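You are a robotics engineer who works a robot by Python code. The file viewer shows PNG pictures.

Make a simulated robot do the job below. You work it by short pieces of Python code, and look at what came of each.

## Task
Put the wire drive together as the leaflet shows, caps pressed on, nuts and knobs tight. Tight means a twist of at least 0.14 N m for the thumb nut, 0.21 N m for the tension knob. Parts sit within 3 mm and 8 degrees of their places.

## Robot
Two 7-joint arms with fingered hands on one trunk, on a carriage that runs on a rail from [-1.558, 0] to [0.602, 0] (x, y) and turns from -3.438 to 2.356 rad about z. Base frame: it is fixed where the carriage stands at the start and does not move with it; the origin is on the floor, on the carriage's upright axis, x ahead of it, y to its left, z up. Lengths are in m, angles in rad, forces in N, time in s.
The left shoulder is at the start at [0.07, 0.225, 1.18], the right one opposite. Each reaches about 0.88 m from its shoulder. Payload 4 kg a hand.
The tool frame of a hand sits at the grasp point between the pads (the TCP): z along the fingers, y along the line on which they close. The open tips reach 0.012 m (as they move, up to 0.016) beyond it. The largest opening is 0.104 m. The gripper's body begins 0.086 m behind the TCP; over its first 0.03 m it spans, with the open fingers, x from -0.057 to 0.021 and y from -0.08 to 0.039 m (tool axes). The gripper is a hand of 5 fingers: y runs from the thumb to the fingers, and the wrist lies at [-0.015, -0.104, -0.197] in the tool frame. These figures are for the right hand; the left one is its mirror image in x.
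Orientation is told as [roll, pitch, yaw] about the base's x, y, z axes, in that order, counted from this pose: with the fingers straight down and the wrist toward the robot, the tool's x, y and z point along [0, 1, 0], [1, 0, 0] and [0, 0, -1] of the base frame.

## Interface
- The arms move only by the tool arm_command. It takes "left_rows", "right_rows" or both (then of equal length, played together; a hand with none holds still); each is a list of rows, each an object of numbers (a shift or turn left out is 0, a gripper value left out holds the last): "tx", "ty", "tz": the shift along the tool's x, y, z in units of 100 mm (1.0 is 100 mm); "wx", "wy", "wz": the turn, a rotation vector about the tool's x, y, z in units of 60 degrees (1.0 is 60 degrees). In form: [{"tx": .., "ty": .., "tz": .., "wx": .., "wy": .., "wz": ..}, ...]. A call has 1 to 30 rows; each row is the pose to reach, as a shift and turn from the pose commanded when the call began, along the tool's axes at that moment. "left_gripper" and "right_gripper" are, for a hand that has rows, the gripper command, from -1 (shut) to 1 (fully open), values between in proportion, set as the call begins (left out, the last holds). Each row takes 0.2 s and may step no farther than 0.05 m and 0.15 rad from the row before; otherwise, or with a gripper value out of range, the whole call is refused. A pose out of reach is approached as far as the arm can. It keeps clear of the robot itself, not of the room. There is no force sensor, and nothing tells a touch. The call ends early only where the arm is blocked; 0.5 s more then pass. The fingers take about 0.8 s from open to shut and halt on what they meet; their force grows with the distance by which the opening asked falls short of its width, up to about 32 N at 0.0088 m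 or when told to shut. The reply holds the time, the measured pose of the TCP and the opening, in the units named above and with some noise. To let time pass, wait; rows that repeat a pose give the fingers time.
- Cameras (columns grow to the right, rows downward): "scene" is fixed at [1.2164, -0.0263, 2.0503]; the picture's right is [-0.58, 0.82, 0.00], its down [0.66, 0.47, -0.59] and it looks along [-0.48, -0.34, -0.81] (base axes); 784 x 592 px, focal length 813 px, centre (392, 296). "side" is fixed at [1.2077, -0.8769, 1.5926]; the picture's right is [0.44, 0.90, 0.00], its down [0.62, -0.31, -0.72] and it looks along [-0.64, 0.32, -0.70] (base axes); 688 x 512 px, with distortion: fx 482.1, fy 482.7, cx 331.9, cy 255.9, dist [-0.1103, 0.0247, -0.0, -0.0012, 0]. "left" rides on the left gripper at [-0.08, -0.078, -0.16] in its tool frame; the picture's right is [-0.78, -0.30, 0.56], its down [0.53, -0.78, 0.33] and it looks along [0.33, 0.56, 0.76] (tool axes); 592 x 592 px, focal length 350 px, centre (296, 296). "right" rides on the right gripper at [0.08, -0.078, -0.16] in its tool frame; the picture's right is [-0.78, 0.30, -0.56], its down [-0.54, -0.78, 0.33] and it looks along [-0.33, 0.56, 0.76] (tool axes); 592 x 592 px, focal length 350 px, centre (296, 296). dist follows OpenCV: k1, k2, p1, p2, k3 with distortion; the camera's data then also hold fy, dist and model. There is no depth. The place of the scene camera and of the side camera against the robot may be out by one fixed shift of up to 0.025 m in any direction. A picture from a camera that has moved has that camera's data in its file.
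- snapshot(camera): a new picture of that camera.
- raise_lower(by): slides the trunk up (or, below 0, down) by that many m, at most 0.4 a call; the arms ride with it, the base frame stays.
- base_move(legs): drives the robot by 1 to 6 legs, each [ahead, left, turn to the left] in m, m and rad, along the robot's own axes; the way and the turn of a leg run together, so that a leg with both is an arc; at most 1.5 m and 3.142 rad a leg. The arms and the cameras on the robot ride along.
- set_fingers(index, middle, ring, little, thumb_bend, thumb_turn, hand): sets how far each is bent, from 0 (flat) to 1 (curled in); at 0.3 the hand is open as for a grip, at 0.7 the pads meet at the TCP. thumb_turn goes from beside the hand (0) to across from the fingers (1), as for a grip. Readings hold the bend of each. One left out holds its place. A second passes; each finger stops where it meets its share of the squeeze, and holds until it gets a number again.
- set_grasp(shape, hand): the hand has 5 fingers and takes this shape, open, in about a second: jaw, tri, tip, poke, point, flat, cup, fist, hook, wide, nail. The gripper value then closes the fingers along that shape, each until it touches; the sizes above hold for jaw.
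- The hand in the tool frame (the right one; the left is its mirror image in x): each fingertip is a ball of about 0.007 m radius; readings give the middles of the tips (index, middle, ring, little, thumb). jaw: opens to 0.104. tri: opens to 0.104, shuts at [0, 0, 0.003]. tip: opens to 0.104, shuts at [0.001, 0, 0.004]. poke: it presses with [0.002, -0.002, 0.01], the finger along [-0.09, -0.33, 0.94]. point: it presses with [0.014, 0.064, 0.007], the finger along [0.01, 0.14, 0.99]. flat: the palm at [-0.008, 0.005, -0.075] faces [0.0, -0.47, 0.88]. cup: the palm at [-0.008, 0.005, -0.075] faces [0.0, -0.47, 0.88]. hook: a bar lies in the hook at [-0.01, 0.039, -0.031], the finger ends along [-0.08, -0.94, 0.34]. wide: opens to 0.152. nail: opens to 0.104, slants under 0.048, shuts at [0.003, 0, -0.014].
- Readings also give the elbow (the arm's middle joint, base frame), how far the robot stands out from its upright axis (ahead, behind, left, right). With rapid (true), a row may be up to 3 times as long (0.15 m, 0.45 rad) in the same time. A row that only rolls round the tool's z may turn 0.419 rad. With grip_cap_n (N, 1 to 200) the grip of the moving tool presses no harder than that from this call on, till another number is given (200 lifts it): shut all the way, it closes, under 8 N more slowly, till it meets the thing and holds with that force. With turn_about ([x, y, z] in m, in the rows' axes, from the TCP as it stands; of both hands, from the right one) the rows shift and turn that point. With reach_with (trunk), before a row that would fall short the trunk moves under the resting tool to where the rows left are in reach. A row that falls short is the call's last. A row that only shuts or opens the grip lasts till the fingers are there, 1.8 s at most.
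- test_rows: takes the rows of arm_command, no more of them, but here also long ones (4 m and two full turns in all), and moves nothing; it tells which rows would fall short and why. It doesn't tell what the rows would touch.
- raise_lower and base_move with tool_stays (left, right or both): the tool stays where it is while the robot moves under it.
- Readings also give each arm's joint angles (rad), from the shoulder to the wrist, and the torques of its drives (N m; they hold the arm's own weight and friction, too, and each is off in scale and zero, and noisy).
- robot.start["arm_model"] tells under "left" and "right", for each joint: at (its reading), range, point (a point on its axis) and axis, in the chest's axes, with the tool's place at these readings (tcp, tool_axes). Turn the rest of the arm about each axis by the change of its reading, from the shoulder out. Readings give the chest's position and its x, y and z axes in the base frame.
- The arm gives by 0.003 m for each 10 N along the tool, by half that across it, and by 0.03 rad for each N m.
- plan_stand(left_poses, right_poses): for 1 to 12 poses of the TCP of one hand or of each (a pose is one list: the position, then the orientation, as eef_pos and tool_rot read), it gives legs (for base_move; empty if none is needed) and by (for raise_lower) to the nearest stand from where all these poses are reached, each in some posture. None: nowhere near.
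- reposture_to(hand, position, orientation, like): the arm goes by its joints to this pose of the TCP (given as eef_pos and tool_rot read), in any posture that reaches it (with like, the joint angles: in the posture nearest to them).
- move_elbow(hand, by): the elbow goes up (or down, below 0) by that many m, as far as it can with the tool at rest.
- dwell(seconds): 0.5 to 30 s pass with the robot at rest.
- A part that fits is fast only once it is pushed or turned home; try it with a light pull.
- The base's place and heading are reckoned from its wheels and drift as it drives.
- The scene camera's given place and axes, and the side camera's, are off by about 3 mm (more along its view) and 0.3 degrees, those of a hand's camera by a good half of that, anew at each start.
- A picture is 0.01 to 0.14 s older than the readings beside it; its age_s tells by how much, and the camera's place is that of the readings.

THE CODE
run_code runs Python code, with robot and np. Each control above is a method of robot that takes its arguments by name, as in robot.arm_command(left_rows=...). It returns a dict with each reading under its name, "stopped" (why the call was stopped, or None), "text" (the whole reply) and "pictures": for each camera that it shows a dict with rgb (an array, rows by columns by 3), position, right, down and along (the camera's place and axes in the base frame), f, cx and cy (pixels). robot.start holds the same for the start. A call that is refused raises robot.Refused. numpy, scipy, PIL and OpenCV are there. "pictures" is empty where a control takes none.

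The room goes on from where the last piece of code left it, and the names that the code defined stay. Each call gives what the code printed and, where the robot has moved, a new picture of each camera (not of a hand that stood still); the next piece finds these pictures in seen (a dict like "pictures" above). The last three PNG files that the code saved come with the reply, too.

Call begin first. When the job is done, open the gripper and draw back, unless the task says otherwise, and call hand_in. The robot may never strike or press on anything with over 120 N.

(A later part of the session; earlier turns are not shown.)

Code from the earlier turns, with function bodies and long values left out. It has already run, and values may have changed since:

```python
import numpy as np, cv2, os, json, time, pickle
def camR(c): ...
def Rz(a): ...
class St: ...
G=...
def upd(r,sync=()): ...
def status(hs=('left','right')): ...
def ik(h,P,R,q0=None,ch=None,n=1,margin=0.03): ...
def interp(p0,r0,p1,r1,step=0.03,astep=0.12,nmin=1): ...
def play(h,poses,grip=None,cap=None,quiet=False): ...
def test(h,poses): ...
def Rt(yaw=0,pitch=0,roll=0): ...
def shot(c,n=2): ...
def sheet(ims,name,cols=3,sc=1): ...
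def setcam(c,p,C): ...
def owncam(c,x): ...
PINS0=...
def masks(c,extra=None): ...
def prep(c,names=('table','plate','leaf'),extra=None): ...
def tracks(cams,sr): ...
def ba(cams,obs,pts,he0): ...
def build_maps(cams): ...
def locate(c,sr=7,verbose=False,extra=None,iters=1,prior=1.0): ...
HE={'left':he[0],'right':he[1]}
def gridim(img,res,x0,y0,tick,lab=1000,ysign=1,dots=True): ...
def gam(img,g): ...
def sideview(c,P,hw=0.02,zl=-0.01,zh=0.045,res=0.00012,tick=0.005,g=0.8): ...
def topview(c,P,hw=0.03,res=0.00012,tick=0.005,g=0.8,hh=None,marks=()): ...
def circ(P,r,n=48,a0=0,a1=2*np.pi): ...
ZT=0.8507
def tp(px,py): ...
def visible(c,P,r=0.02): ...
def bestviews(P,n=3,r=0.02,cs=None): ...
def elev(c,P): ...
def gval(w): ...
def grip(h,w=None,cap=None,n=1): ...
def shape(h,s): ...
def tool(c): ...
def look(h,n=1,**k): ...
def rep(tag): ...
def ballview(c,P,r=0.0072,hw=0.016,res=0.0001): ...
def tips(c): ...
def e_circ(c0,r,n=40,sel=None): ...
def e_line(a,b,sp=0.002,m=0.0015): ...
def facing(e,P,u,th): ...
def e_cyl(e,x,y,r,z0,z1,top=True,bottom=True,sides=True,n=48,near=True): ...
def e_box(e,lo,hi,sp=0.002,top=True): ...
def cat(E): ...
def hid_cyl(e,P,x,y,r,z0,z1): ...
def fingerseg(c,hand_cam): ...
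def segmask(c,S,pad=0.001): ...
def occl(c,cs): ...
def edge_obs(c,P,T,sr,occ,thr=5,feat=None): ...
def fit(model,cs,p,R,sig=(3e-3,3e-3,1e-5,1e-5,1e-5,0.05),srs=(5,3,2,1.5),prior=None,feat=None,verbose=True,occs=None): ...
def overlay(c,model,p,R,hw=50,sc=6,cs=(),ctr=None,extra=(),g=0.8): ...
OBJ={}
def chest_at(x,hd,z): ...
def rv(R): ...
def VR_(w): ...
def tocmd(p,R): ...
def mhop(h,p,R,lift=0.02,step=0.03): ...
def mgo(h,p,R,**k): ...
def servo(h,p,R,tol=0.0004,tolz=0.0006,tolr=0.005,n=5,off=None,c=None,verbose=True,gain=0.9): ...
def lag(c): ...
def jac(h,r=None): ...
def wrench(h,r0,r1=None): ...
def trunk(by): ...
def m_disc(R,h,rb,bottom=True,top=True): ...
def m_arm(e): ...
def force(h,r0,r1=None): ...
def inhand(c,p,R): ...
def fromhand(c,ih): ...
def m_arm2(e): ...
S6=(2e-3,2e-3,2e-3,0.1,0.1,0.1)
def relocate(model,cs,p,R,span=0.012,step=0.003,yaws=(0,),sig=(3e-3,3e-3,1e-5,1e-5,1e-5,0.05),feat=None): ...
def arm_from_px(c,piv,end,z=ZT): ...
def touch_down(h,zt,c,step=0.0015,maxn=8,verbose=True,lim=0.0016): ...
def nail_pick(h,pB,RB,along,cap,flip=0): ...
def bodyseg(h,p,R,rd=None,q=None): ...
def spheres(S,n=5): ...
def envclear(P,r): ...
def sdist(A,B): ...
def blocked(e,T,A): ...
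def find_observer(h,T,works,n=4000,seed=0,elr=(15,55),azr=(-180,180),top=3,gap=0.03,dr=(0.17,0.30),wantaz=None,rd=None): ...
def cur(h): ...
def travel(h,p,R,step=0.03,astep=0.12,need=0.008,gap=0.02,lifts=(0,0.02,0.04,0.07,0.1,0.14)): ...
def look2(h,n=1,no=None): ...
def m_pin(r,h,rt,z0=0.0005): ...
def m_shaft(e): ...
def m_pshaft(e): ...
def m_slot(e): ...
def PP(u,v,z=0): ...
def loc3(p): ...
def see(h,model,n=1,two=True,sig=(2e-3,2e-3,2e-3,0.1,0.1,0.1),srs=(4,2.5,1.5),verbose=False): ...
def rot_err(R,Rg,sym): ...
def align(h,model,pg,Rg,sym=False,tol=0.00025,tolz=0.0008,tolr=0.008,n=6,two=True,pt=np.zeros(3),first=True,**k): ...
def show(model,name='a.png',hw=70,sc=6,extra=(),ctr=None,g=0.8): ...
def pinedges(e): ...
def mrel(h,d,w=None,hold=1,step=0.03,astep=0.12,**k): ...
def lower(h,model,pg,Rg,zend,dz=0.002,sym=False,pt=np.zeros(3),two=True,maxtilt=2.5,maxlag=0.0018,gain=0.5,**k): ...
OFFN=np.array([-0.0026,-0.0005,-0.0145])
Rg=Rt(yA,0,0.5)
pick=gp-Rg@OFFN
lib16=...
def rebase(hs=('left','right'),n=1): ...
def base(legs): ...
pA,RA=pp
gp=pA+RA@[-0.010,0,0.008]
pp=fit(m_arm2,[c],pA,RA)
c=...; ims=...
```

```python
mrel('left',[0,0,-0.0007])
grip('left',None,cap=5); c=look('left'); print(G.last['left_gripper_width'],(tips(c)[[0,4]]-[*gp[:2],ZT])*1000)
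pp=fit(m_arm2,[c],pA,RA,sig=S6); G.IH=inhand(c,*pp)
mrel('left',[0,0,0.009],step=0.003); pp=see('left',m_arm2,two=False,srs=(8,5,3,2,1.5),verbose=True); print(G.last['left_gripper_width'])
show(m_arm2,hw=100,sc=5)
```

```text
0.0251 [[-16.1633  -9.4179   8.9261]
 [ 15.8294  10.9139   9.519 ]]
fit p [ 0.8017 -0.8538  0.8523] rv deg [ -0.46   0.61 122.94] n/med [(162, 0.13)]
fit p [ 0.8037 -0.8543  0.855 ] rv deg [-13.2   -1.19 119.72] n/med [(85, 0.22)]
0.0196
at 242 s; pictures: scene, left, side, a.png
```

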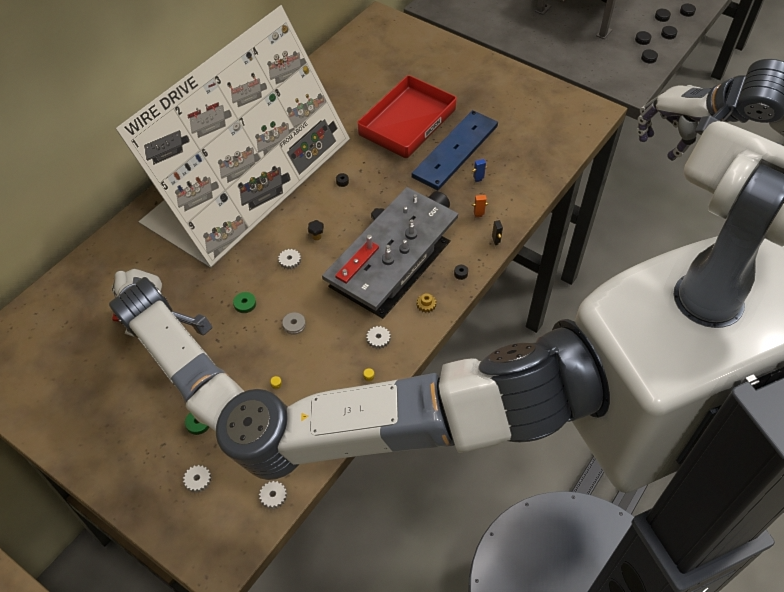

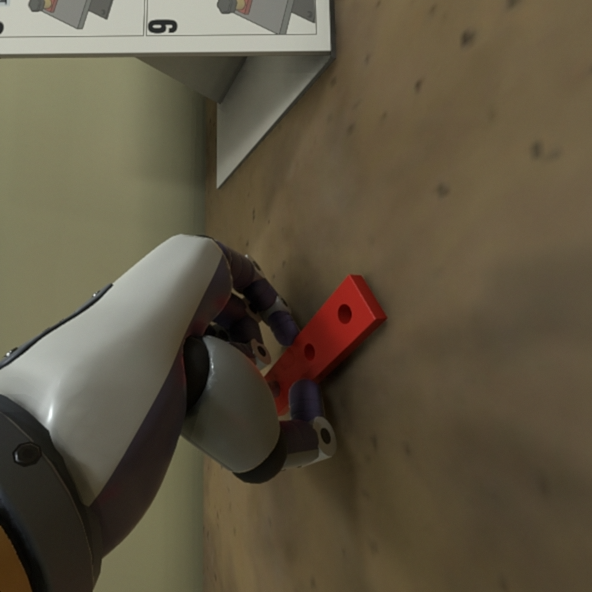

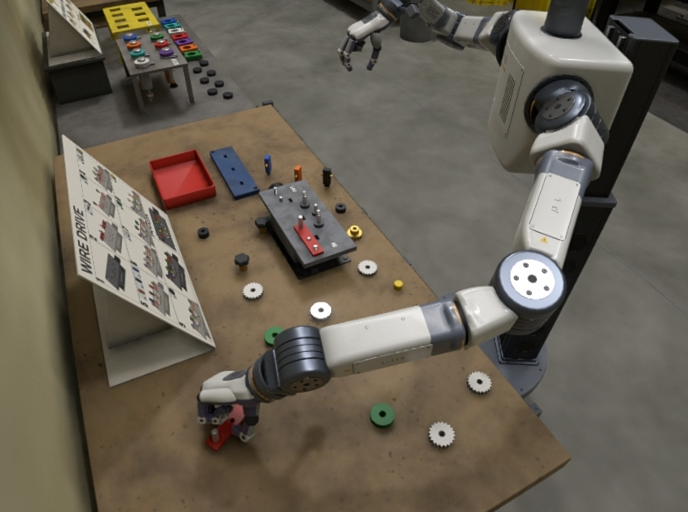

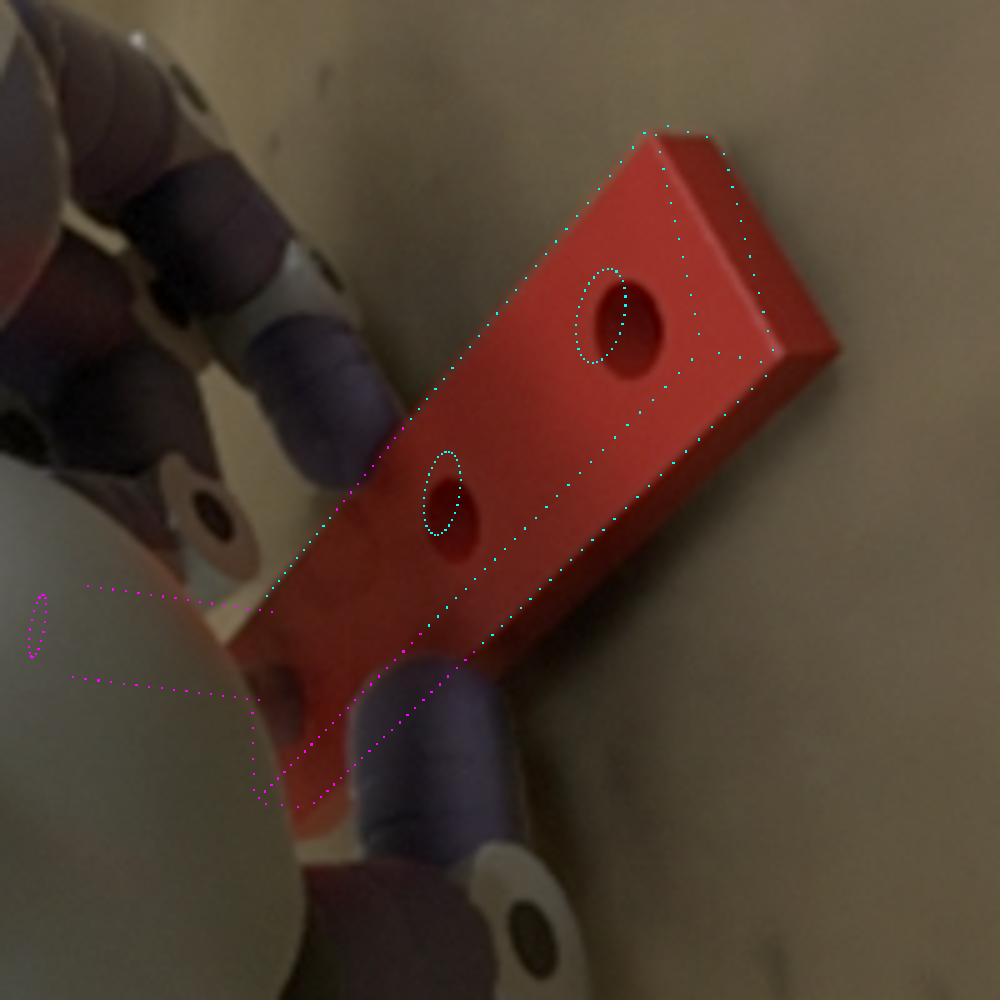

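```python
mrel('left',[0,0,-0.002],step=0.003); grip('left',0.026); grip('left',0.036)
c=look('left',2,verbose=True)
pA,RA=relocate(m_arm2,[c],pA,RA,span=0.009,yaws=np.radians([-6,-3,0,3,6])); overlay(c,m_arm2,pA,RA,hw=100,sc=5).save('a.png')
for dest,psi in [((0.775,-0.69),0.0),((0.775,-0.69),0.3),((0.775,-0.69),0.5)]:
    Rd=Rt(psi,0,0.5); pd=np.array([*dest,ZT+0.0085])-Rd@OFFN
    print(test('left',[tocmd(*x) for x in interp(*cur('left'),pd,Rd,0.03,0.2)])[:200])
    for x,hd in((0.57,-1.57),(0.57,-1.3),(0.57,-1.1)):
        e,q=ik('right',np.array([*dest,ZT-0.006]),Rt(psi),q0=[0.9,0.4,-0.9,1.5,0.5,-1.4,0.8],ch=chest_at(x,hd,1.18))[0]; print('  ',psi,hd,round(e,3),q.round(2))
```

```text
locate left {'table': 45, 'leaf': 0} med 0.224 inl 34 dx mm [-1.4  1.9  1.6  0.2 -2.4 -0.9]
fit p [ 0.8048 -0.8548  0.8507] rv deg [ -0.     0.   122.54] n/med [(193, 0.33)]
every row is in reach
left fingertips at the last pose, as now bent (base frame): [[0.776, -0.717, 0.858], [0.769, -0.688, 0.892], [0.778, -0.685, 0.907], [0.787, -0.684, 0.919], [0.775, -0.666, 0.859
   0.0 -1.57 0.235 [ 1.29 -0.37 -1.57  0.56  0.74 -1.    1.17]
   0.0 -1.3 0.0 [ 1.19 -0.02 -1.27  0.87  0.49 -1.28  1.2 ]
   0.0 -1.1 0.0 [ 0.98  0.23 -0.92  1.18  0.26 -1.47  1.15]
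every row is in reach
left fingertips at the last pose, as now bent (base frame): [[0.783, -0.715, 0.858], [0.769, -0.689, 0.892], [0.776, -0.684, 0.907], [0.784, -0.68, 0.919], [0.767, -0.667, 0.859]
   0.3 -1.57 0.117 [ 1.3  -0.37 -1.57  0.49  0.92 -0.85  0.78]
   0.3 -1.3 0.0 [ 1.15  0.06 -1.2   0.96  0.55 -1.15  0.89]
   0.3 -1.1 0.0 [ 0.96  0.31 -0.91  1.25  0.39 -1.31  0.87]
every row is in reach
left fingertips at the last pose, as now bent (base frame): [[0.788, -0.713, 0.858], [0.768, -0.691, 0.892], [0.775, -0.684, 0.907], [0.782, -0.679, 0.919], [0.763, -0.669, 0.859
   0.5 -1.57 0.08 [ 1.31 -0.37 -1.57  0.43  1.1  -0.77  0.46]
   0.5 -1.3 0.0 [ 1.11  0.08 -1.12  0.97  0.61 -1.07  0.62]
   0.5 -1.1 0.0 [ 0.95  0.36 -0.91  1.26  0.51 -1.21  0.66]
at 244 s; pictures: scene, left, side, a.png
```

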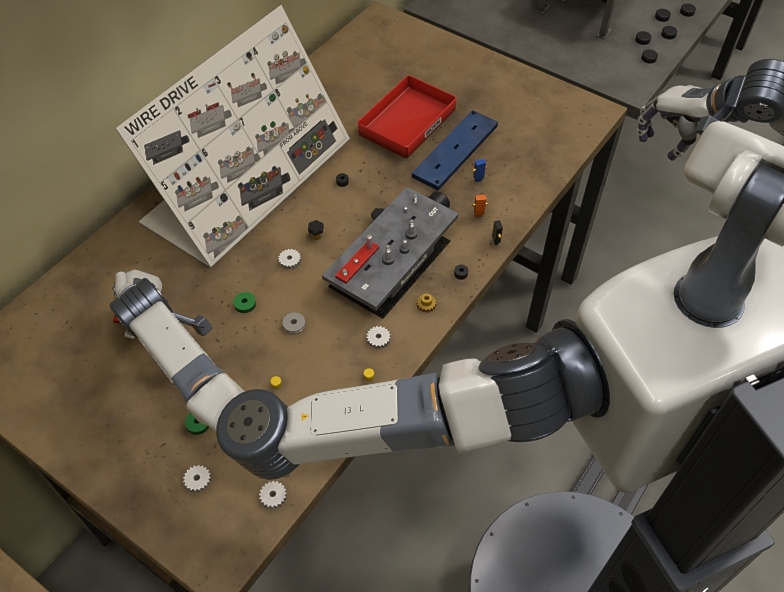

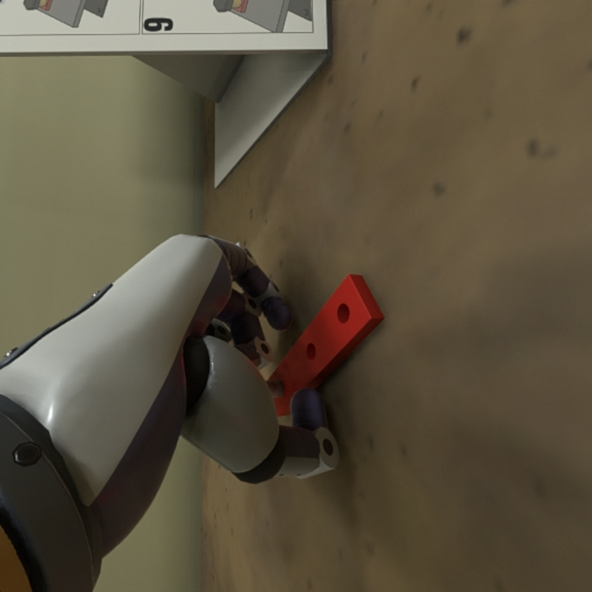

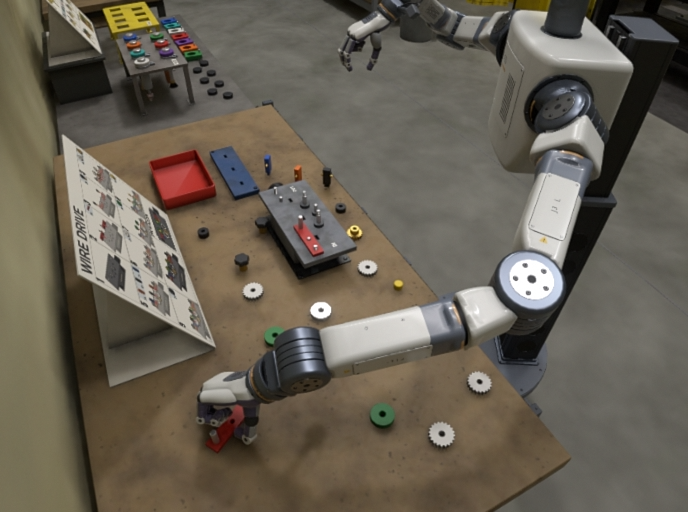

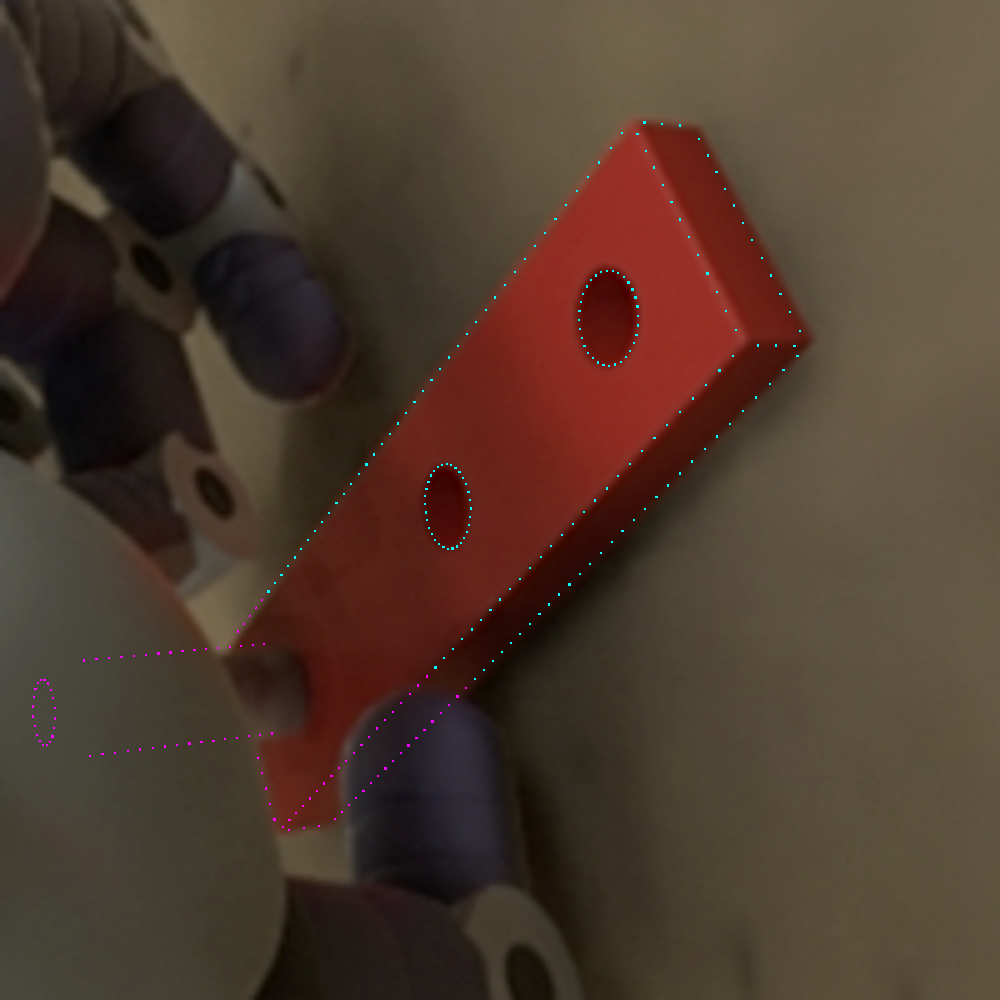

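```python
gp=pA+RA@[-0.010,0,0.008]
c=servo('left',gp+[0,0,0.006],Rg,tol=0.0008,tolz=0.001,tolr=0.015,n=3,off=OFFN)
mrel('left',[0,0,-0.003],step=0.004); c=look('left')
c=touch_down('left',(gp-Rg@OFFN)[2]-0.002,c,step=0.001,lim=0.0008)
grip('left',None,cap=3); c=look('left'); pp=fit(m_arm2,[c],pA,RA); G.IH=inhand(c,*pp); print(G.last['left_gripper_width'])
p0,R_=cur('left'); Rd=Rt(0.2,0,0.5); pd=np.array([0.785,-0.69,0])-Rd@OFFN; pd[2]=p0[2]+0.0008
path=interp(p0,R_,pd,Rd,0.005,0.035); print(len(path))
ims=[]
for i in range(0,len(path),8):
    play('left',[tocmd(*x) for x in path[i:i+8]])
    c=look('left'); p_,R2=fromhand(c,G.IH); p_[2]=ZT
    pp=relocate(m_arm2,[c],p_,Rz(np.arctan2(R2[1,0],R2[0,0])),span=0.003,yaws=np.radians([-4,0,4])); ih=inhand(c,*pp)
    print(i,G.last['left_gripper_width'],ih[0],np.degrees(rv(ih[1]@G.IH[1].T)).round(1),'pinch z',((tool(c)[0]+tool(c)[1]@OFFN)[2]-ZT)*1000); G.IH=ih
    ims.append(overlay(c,m_arm2,*pp,hw=100,sc=2.5))
    if G.last['left_gripper_width']<0.016 or G.fitq[0][0]<80: break
sheet(ims,'a.png')
```

```text
servo left it 1 err mm [ 0.17  0.12 -0.27] mrad [-0.9 -0.6  1.4]
  z -1.87 lag -0.06 [-0.1 -0.  -0.6]
  z -2.44 lag 0.37 [-0.4  0.4 -0.9]
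  z -2.67 lag 1.14 [ 0.2 -0.  -3.6]
fit p [ 0.8048 -0.8548  0.8507] rv deg [  0.     0.   122.53] n/med [(169, 0.34)]
0.0269
37
fit p [ 0.7998 -0.8179  0.8507] rv deg [  0.    0.  136.5] n/med [(170, 0.38)]
0 0.0201 [-0.0145 -0.0039 -0.0104] [-0.4  0.1  0.8] pinch z 9.321102916347023
fit p [ 0.7909 -0.7809  0.8507] rv deg [  0.     0.   151.54] n/med [(171, 0.33)]
8 0.02 [-0.0145 -0.0036 -0.0103] [ 0.3  0.2 -0.3] pinch z 9.33519004465544
fit p [ 0.784  -0.7466  0.8507] rv deg [  0.    0.  166.8] n/med [(171, 0.29)]
16 0.02 [-0.0145 -0.0036 -0.0104] [ 0.  -0.2 -0.2] pinch z 9.28099228825685
fit p [ 0.7786 -0.7121  0.8507] rv deg [   0.      0.   -178.18] n/med [(171, 0.32)]
24 0.02 [-0.0146 -0.0036 -0.0104] [-0.   0.4 -0.4] pinch z 9.302801074499879
fit p [ 0.7753 -0.6907  0.8507] rv deg [   0.      0.   -169.92] n/med [(168, 0.36)]
32 0.0204 [-0.0146 -0.0038 -0.0107] [-0.2 -0.2  0.8] pinch z 9.112704317472575
at 257 s; pictures: scene, left, side, a.png
```

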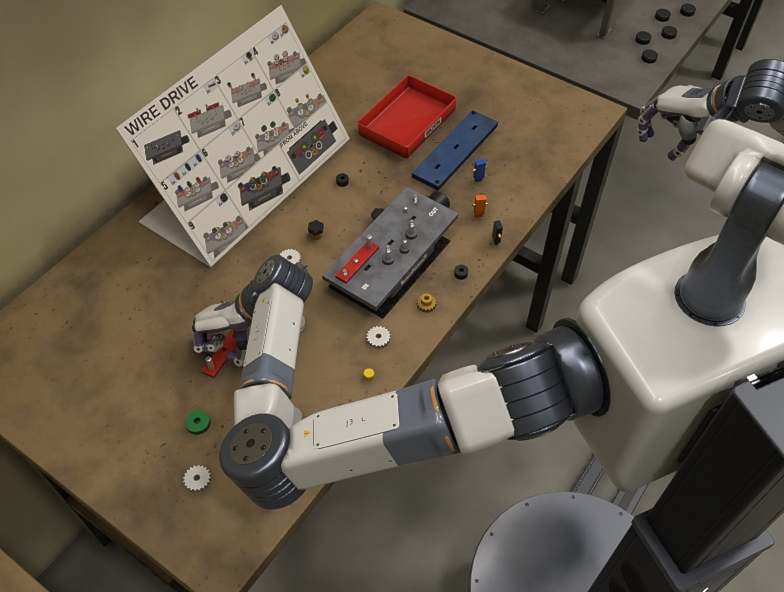

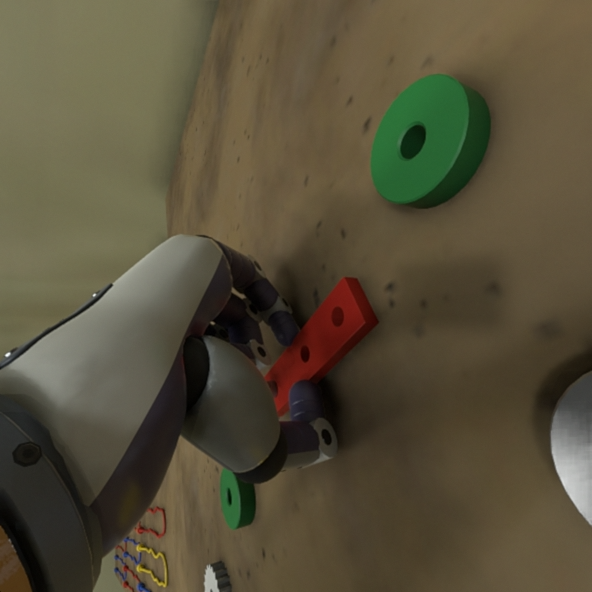

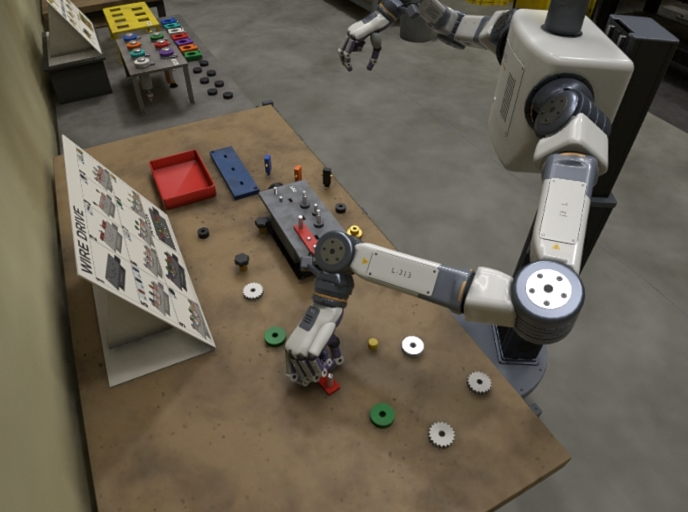

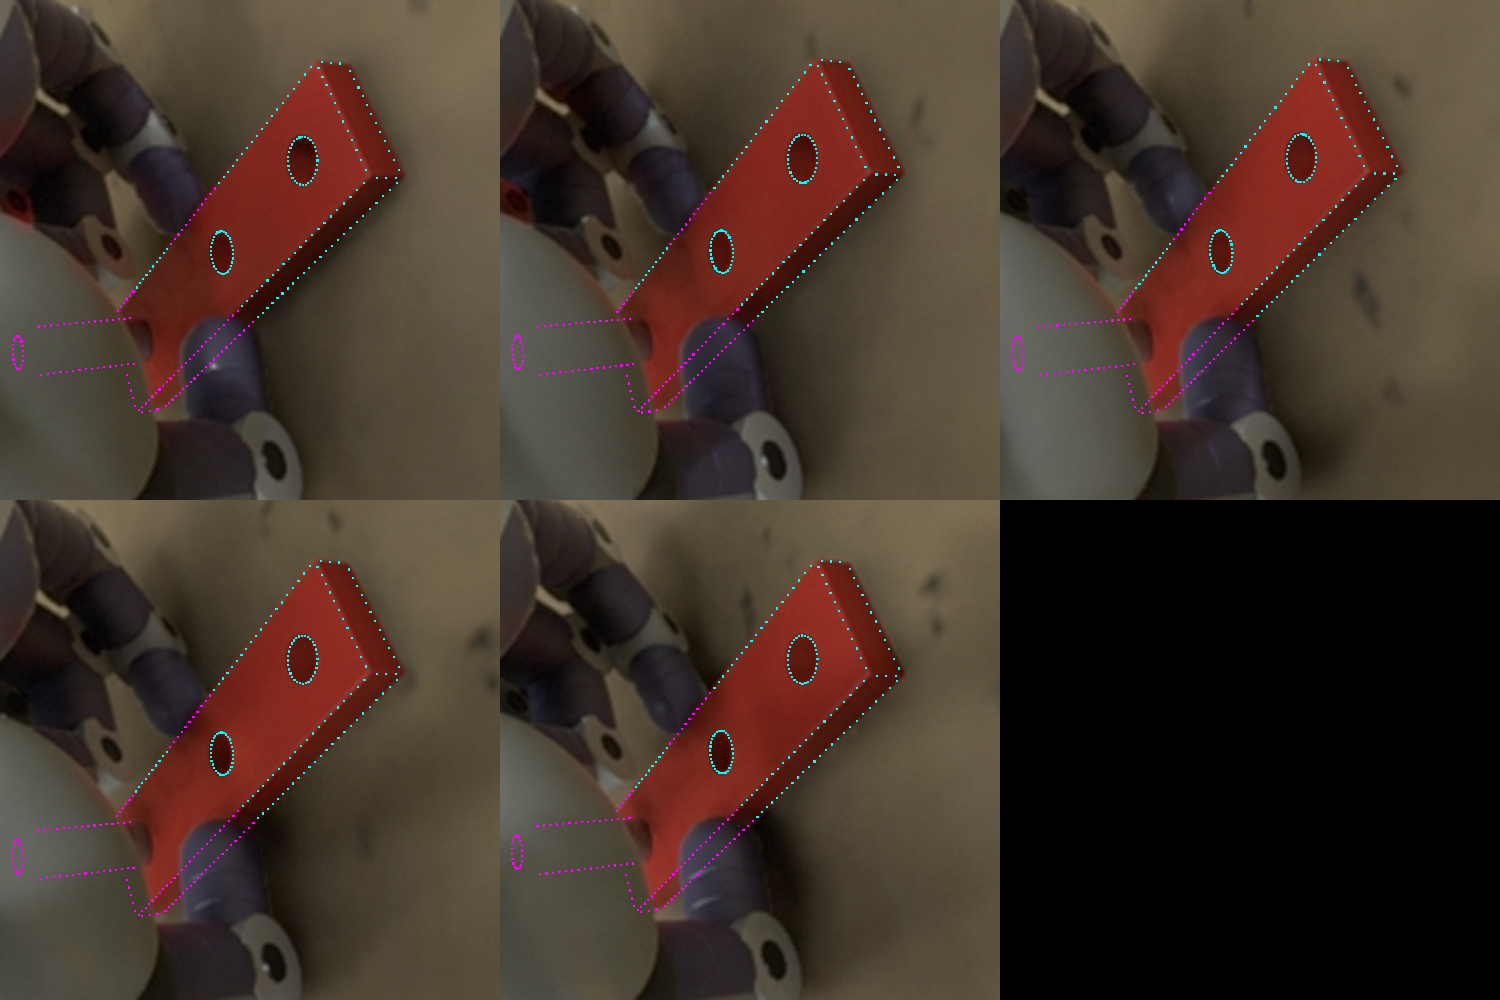

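```python
OBJ['armA']=pp
grip('left',0.036); mrel('left',[0,0,0.06],step=0.008)
travel('left',[0.72,-0.55,1.06],Rt(-0.4,0))
base([[0,0,0.92]]); shape('right','nail'); grip('right',0.035); rebase(('right',)); status()
pA,RA=OBJ['armA']; yA=np.arctan2(RA[1,0],RA[0,0])+np.pi; gp=pA+RA@[-0.010,0,0]
travel('right',gp+[0,0,0.07],Rt(yA),step=0.025)
c=look('right',2,verbose=True); pA,RA=OBJ['armA']=relocate(m_arm2,[c],pA,RA,span=0.003); overlay(c,m_arm2,pA,RA,hw=100,sc=5).save('a.png'); print(G.last['right_fingertips'])
```

```text
[0.5719, -0.0001, -1.179] [0.5713, -0.0013, 1.1803]
locate right {'table': 225, 'plate': 39, 'leaf': 56} med 0.116 inl 312 dx mm [-0.6 -0.7 -0.8 -0.8 -2.1 -0.6]
Tw yaw mrad -1.2 shift at hands [[ 0.4 -0.8 -0.7]]
left pos [1.0985, -0.2133, 1.0605] rot [0.001, 0.0, -1.042] w 0.036 nail q [0.824, 1.916, -0.675, 2.33, 1.421, -1.044, 0.78] elbow [1.0806, 0.2007, 1.2611]
right pos [0.4875, -0.5205, 1.0619] rot [-0.004, -0.102, -0.885] w 0.035 nail q [0.606, 1.185, -0.199, 2.356, 1.21, -1.485, 0.564] elbow [0.1367, -0.3527, 1.0835]
t 268.1 base [0.5719, -0.0001, -1.179] chest [0.5716, -0.0012, 1.1803]
locate right {'table': 151, 'leaf': 3} med 0.203 inl 139 dx mm [-2.1  1.8  1.4  0.2 -0.5  0.9]
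fit p [ 0.7738 -0.6897  0.8507] rv deg [  -0.      0.   -170.61] n/med [(215, 0.13)]
[[0.0017, 0.0239, -0.0141], [-0.0086, -0.0037, -0.0477], [-0.0247, -0.0068, -0.0551], [-0.0357, -0.0079, -0.0618], [0.0014, -0.0254, -0.0151]]
at 272 s; pictures: scene, right, left, side, a.png
```

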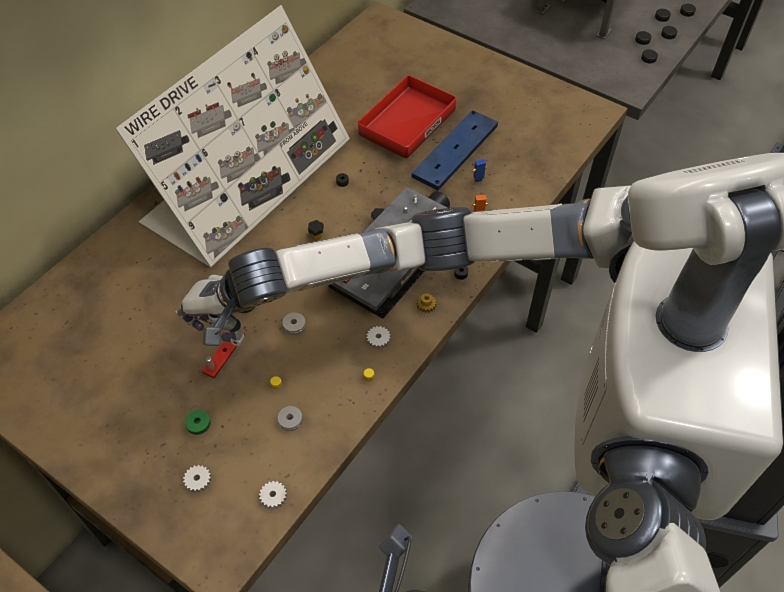

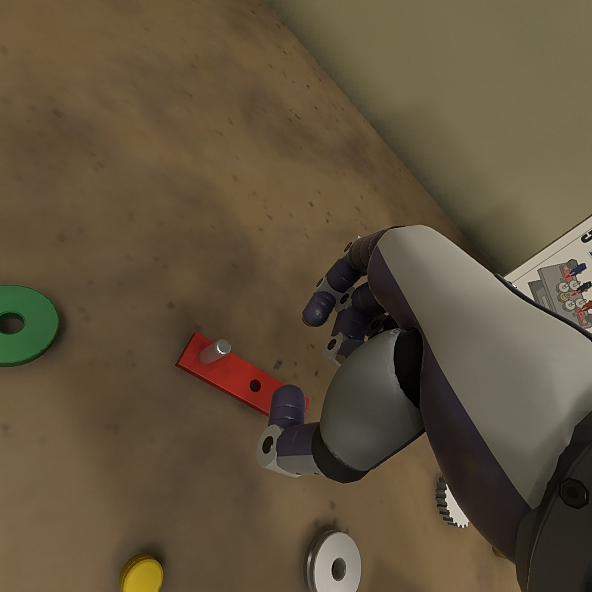

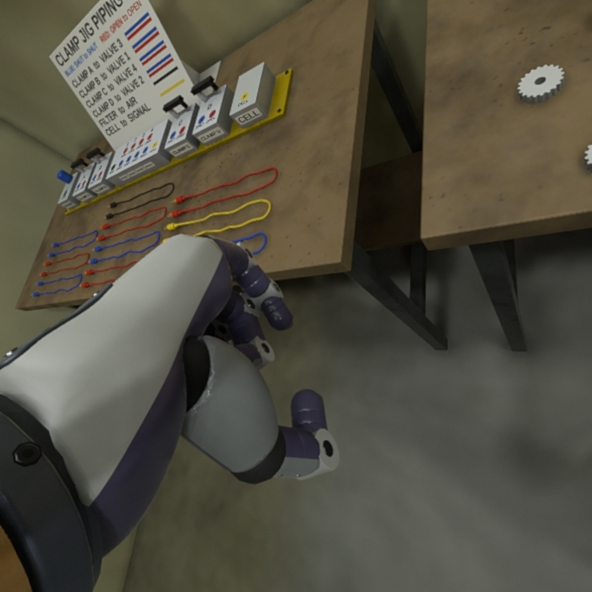

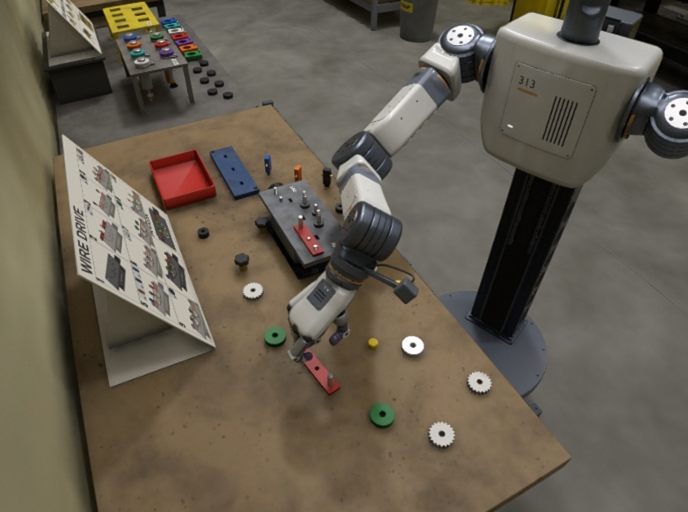

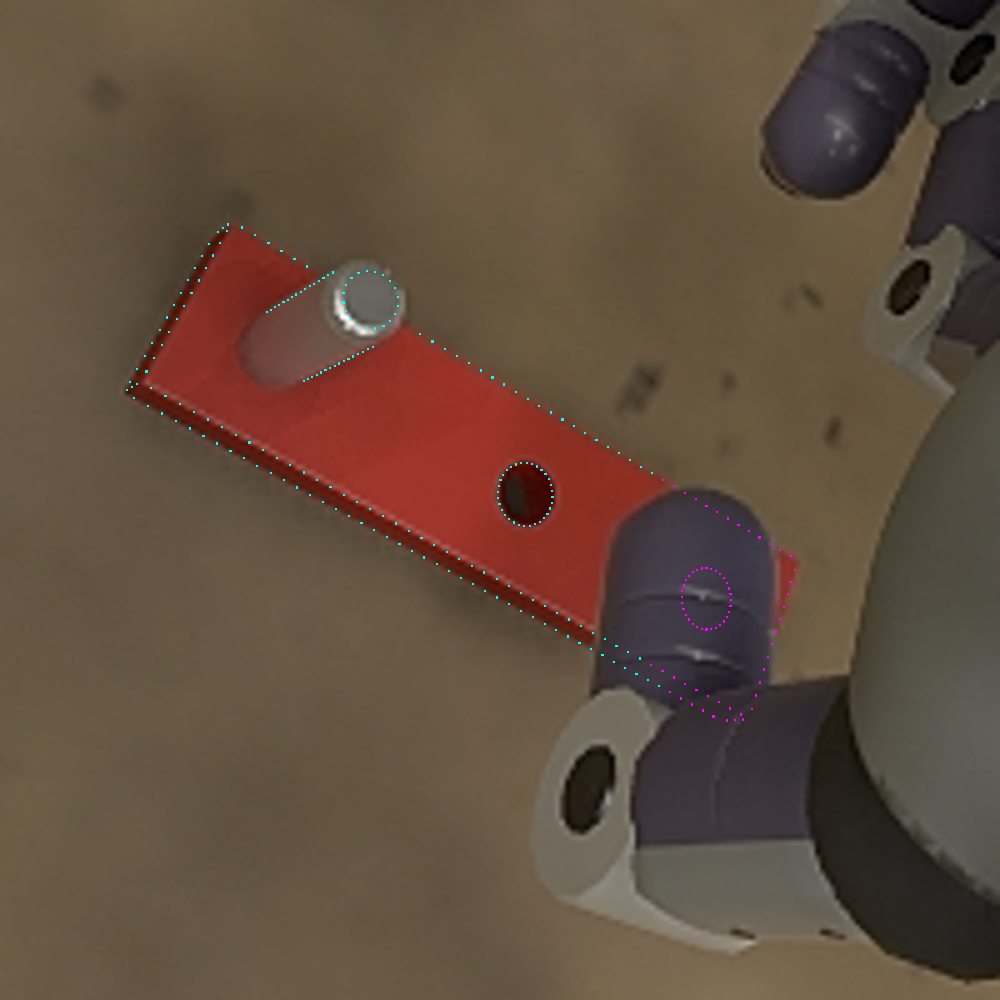

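```python
print(G.last['right_elbow'])
mrel('right',[0,0,-0.058],step=0.01); print(G.last['right_elbow'])
G.IH=nail_pick('right',pA,RA,-0.0102,7,flip=np.pi); print(G.last['right_elbow'])
```

```text
[0.4754, -0.4472, 1.0327]
[0.4743, -0.4348, 1.0145]
servo right it 3 err mm [ 0.3 -0.3 -0.3] mrad [ 0.6 -1.3  1.2]
  z -4.09 lag -0.01 [ 0.1  0.3 -0.1]
  z -5.12 lag 0.16 [ 0.  -0.2 -0.4]
  z -5.85 lag 0.63 [ 0.4  0.3 -2.2]
  z -5.99 lag 1.69 [-0.   0.1 -3.8]
0.0238 [[0.0031, 0.0173, -0.0139], [0.0025, -0.0208, -0.0149]] [-2.3812 -1.5681 -6.2069]
fit p [ 0.7737 -0.6898  0.8512] rv deg [  -0.38   -0.48 -170.65] n/med [(142, 0.1)]
fit p [ 0.7751 -0.6894  0.8591] rv deg [  -0.34   -0.84 -172.27] n/med [(150, 0.16)]
[-0.007  -0.0016 -0.0063] 0.0183 [[0.0031, 0.0154, -0.0143], [0.0024, -0.0191, -0.016]]
[0.4737, -0.4358, 1.0061]
at 280 s; pictures: scene, right, side, a.png
```

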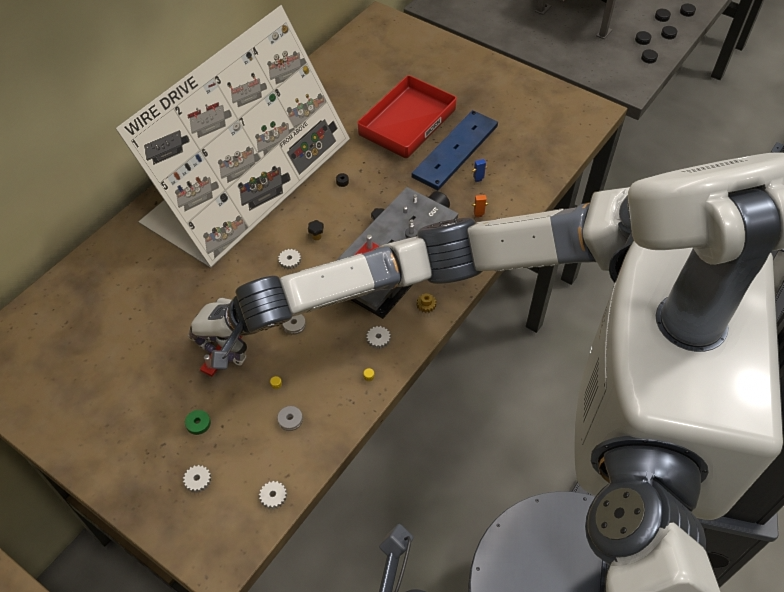

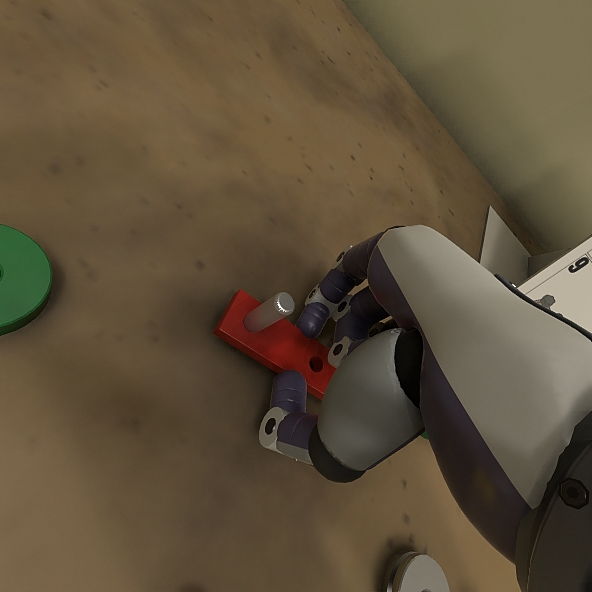

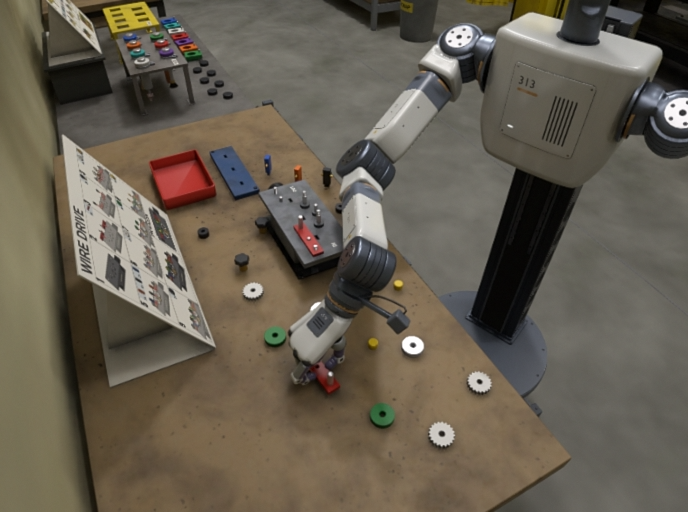

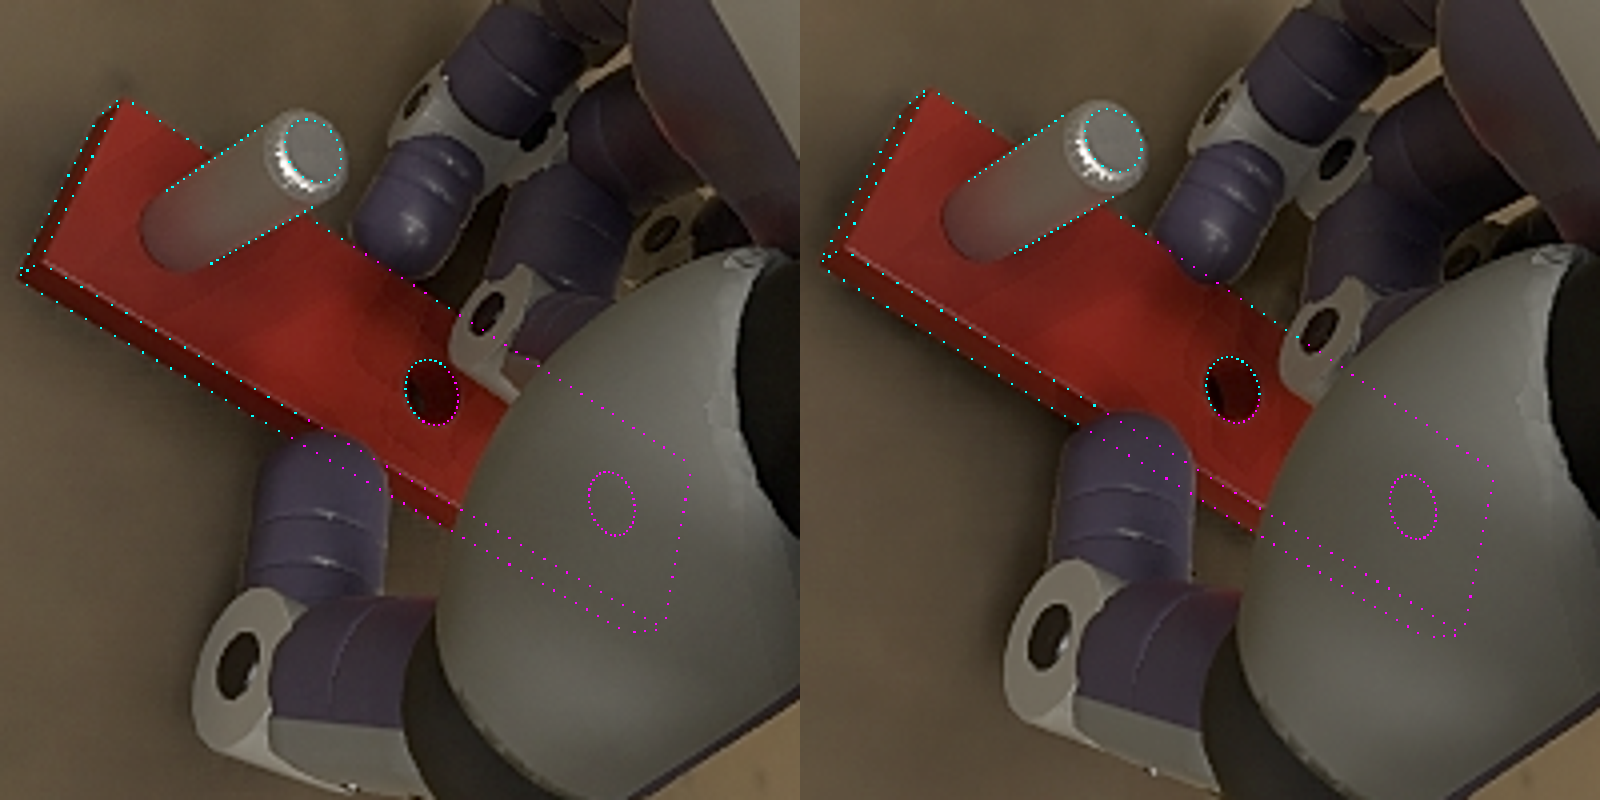

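```python
mrel('right',[0,0,0.05],step=0.008)
mgo('right',[0.72,-0.60,0.985],Rt(0.35),step=0.015)
trunk(0.04); see('right',m_arm2,two=False,verbose=True)
base([[0,0,-0.39],[0,-0.11,0]]); rebase(('right',)); see('right',m_arm2,two=False,verbose=True); print(G.IH[0],G.last['right_gripper_width']); status()
tgt=PP(-75.8,-20.55,20); RgO=Rz(np.pi); Rw=RgO@G.IH[1].T; pw=tgt-Rw@G.IH[0]
Tpts=[tgt+[-x,y,0.007] for x in(0,0.032) for y in(-0.005,0.005)]+[tgt+[0.05,y,-0.02] for y in(-0.012,0.012)]+[tgt+[0.04,0,0.035]]
OB=find_observer('left',Tpts,[(pw,Rw),(pw+[0,0,0.05],Rw),(pw+[0,0,-0.02],Rw)],top=5,elr=(20,55))
```

```text
fit p [ 0.7108 -0.6004  1.0311] rv deg [  -0.76   -1.54 -160.44] n/med [(153, 0.12)]
[0.4612, 0.0002, -1.569] [0.4647, 0.0001, 1.2198]
locate right {'table': 71, 'plate': 37, 'leaf': 108} med 0.096 inl 192 dx mm [-2.4  2.6 -0.3 -1.1  0.3  1.7]
Tw yaw mrad 0.5 shift at hands [[-2.   1.6 -0.2]]
fit p [ 0.368  -0.6087  1.0317] rv deg [ -0.77  -1.46 177.5 ] n/med [(150, 0.12)]
[-0.0075 -0.0012 -0.006 ] 0.0184
left pos [0.874, -0.3976, 1.0981] rot [0.001, 0.0, -1.429] w 0.036 nail q [0.82, 1.916, -0.67, 2.328, 1.424, -1.045, 0.78] elbow [1.0145, -0.0055, 1.2991]
right pos [0.3767, -0.6088, 1.0244] rot [-0.004, 0.0, -1.606] w 0.0184 nail q [1.018, 0.367, -0.824, 1.761, 0.508, -1.758, 0.876] elbow [0.1334, -0.3528, 1.0635]
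t 288.8 base [0.4612, 0.0002, -1.569] chest [0.4647, 0.0001, 1.2198]
obs score 1.49 dist 0.211 el 25 az -4 ang 48 blk 0.00 [338. 122.] [ 0.4476 -0.7057  0.9208] [ 1.16  0.08 -0.84  0.64  1.6  -1.21 -1.73]
obs score 1.50 dist 0.215 el 22 az 2 ang 47 blk 0.00 [452. 279.] [ 0.432  -0.6746  0.9392] [ 0.97  0.08 -0.52  0.63  1.87 -1.23 -1.4 ]
obs score 1.57 dist 0.215 el 22 az 8 ang 44 blk 0.00 [420. 102.] [ 0.4803 -0.7059  0.9333] [ 1.08  0.38 -1.08  1.08  1.78 -0.76 -1.31]
obs score 1.58 dist 0.215 el 22 az 8 ang 44 blk 0.00 [364. 132.] [ 0.4679 -0.692   0.9267] [ 1.03  0.3  -0.92  1.04  1.65 -0.96 -1.42]
obs score 1.59 dist 0.206 el 22 az 12 ang 42 blk 0.00 [454. 250.] [ 0.4361 -0.6762  0.9553] [ 0.86  0.22 -0.64  1.05  1.79 -0.96 -1.4 ]
at 289 s; pictures: scene, right, left, side
```

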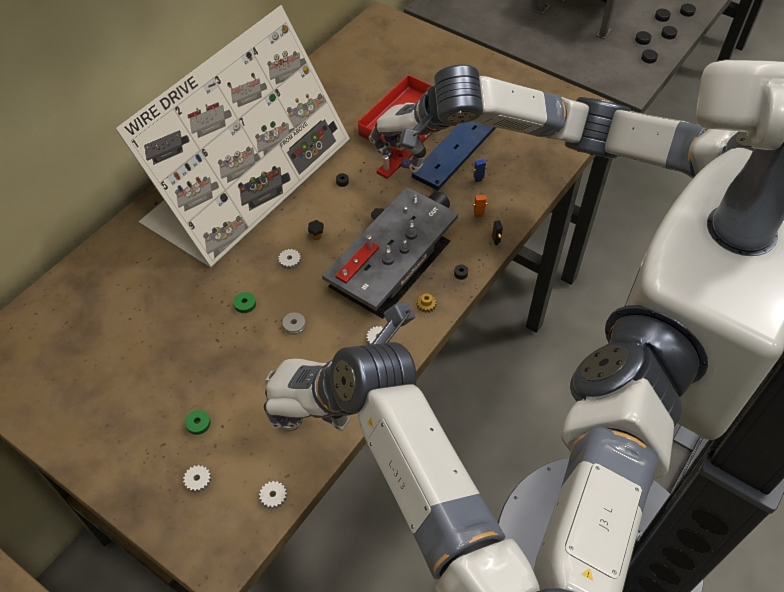

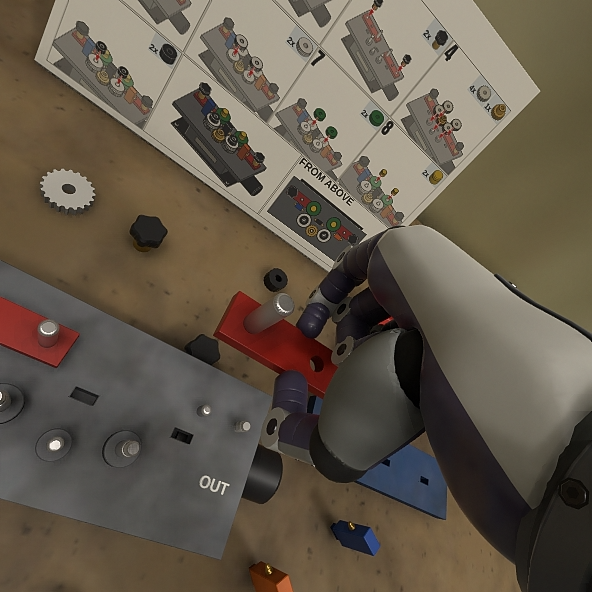

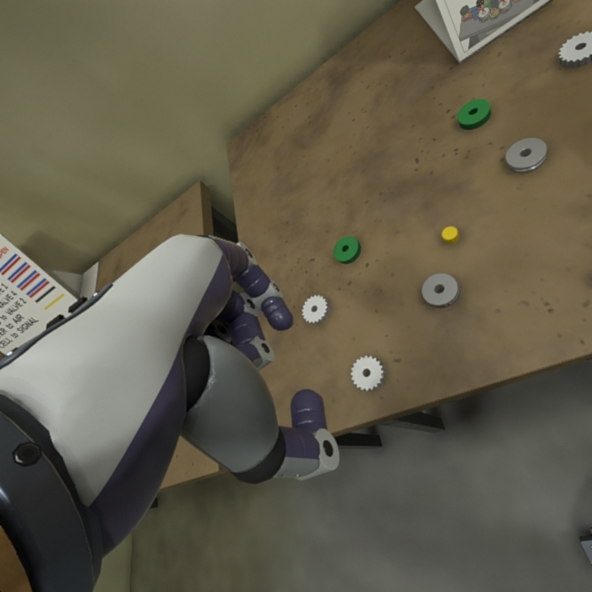

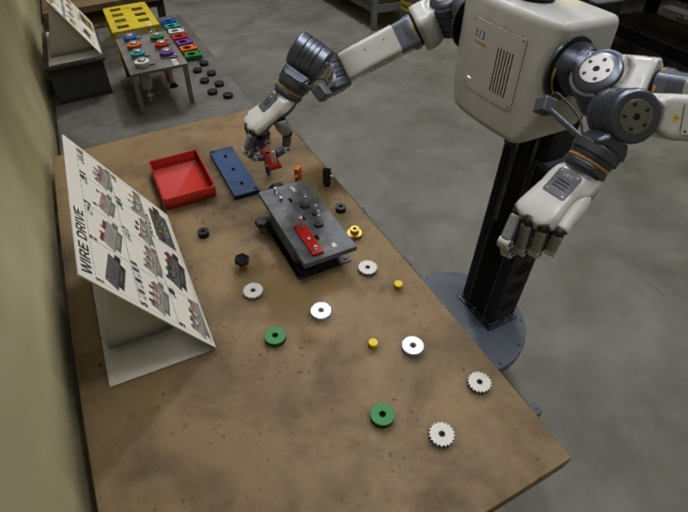

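```python
for s_ in(1,-1):
    for u in(35,50,65,80,95,110): PINS0.append((s_*u/1000-0.0005,-0.020,0.017,0.009))
    PINS0.append((s_*0.036,-0.020,0.007,0.038))
travel('right',pw+[0,0,0.05],Rw,step=0.015)
travel('left',*OB[2])
mgo('right',pw+[0,0,0.01],Rw,step=0.008)
EX=[circ(PP(-75.8,-20.55,12),0.003,16),circ(PP(-107.8,-20.55,15.5),0.003,16)]
ok=align('right',m_arm2,PP(-91.8,-20.5,19.0),RgO,pt=np.array([0.016,0,0]),tolr=0.006,n=7); print(ok)
show(m_arm2,extra=EX,hw=80,sc=5)
```

```text
at [-91.87 -24.29  31.27] err [-0.07 -3.79 12.27] deg [ 0.56 -0.13  0.83] [(152, 0.19), (141, 0.32)] w 0.0184
  at [-92.07 -19.88  18.96] err [-0.27  0.62 -0.04] deg [-0.01 -0.29  0.34] [(149, 0.26), (129, 0.24)] w 0.0184
  at [-91.38 -20.63  18.84] err [ 0.42 -0.13 -0.16] deg [-0.53  0.14 -0.11] [(152, 0.3), (152, 0.31)] w 0.0184
  at [-91.48 -20.76  19.84] err [ 0.32 -0.26  0.84] deg [ 0.12  0.04 -0.23] [(151, 0.33), (155, 0.33)] w 0.0184
  at [-91.32 -20.68  18.64] err [ 0.48 -0.18 -0.36] deg [ 0.14  0.02 -0.19] [(149, 0.33), (154, 0.32)] w 0.0184
  at [-91.74 -19.87  18.95] err [ 0.06  0.63 -0.05] deg [ 0.08 -0.02  0.17] [(148, 0.42), (146, 0.39)] w 0.0184
  at [-91.26 -21.05  19.07] err [ 0.54 -0.55  0.07] deg [0.21 0.03 0.44] [(151, 0.24), (146, 0.25)] w 0.0184
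  at [-92.15 -20.24  19.02] err [-0.35  0.26  0.02] deg [-0.22 -0.25 -0.19] [(149, 0.31), (152, 0.29)] w 0.0184
False
at 301 s; pictures: scene, right, left, side, a.png
```

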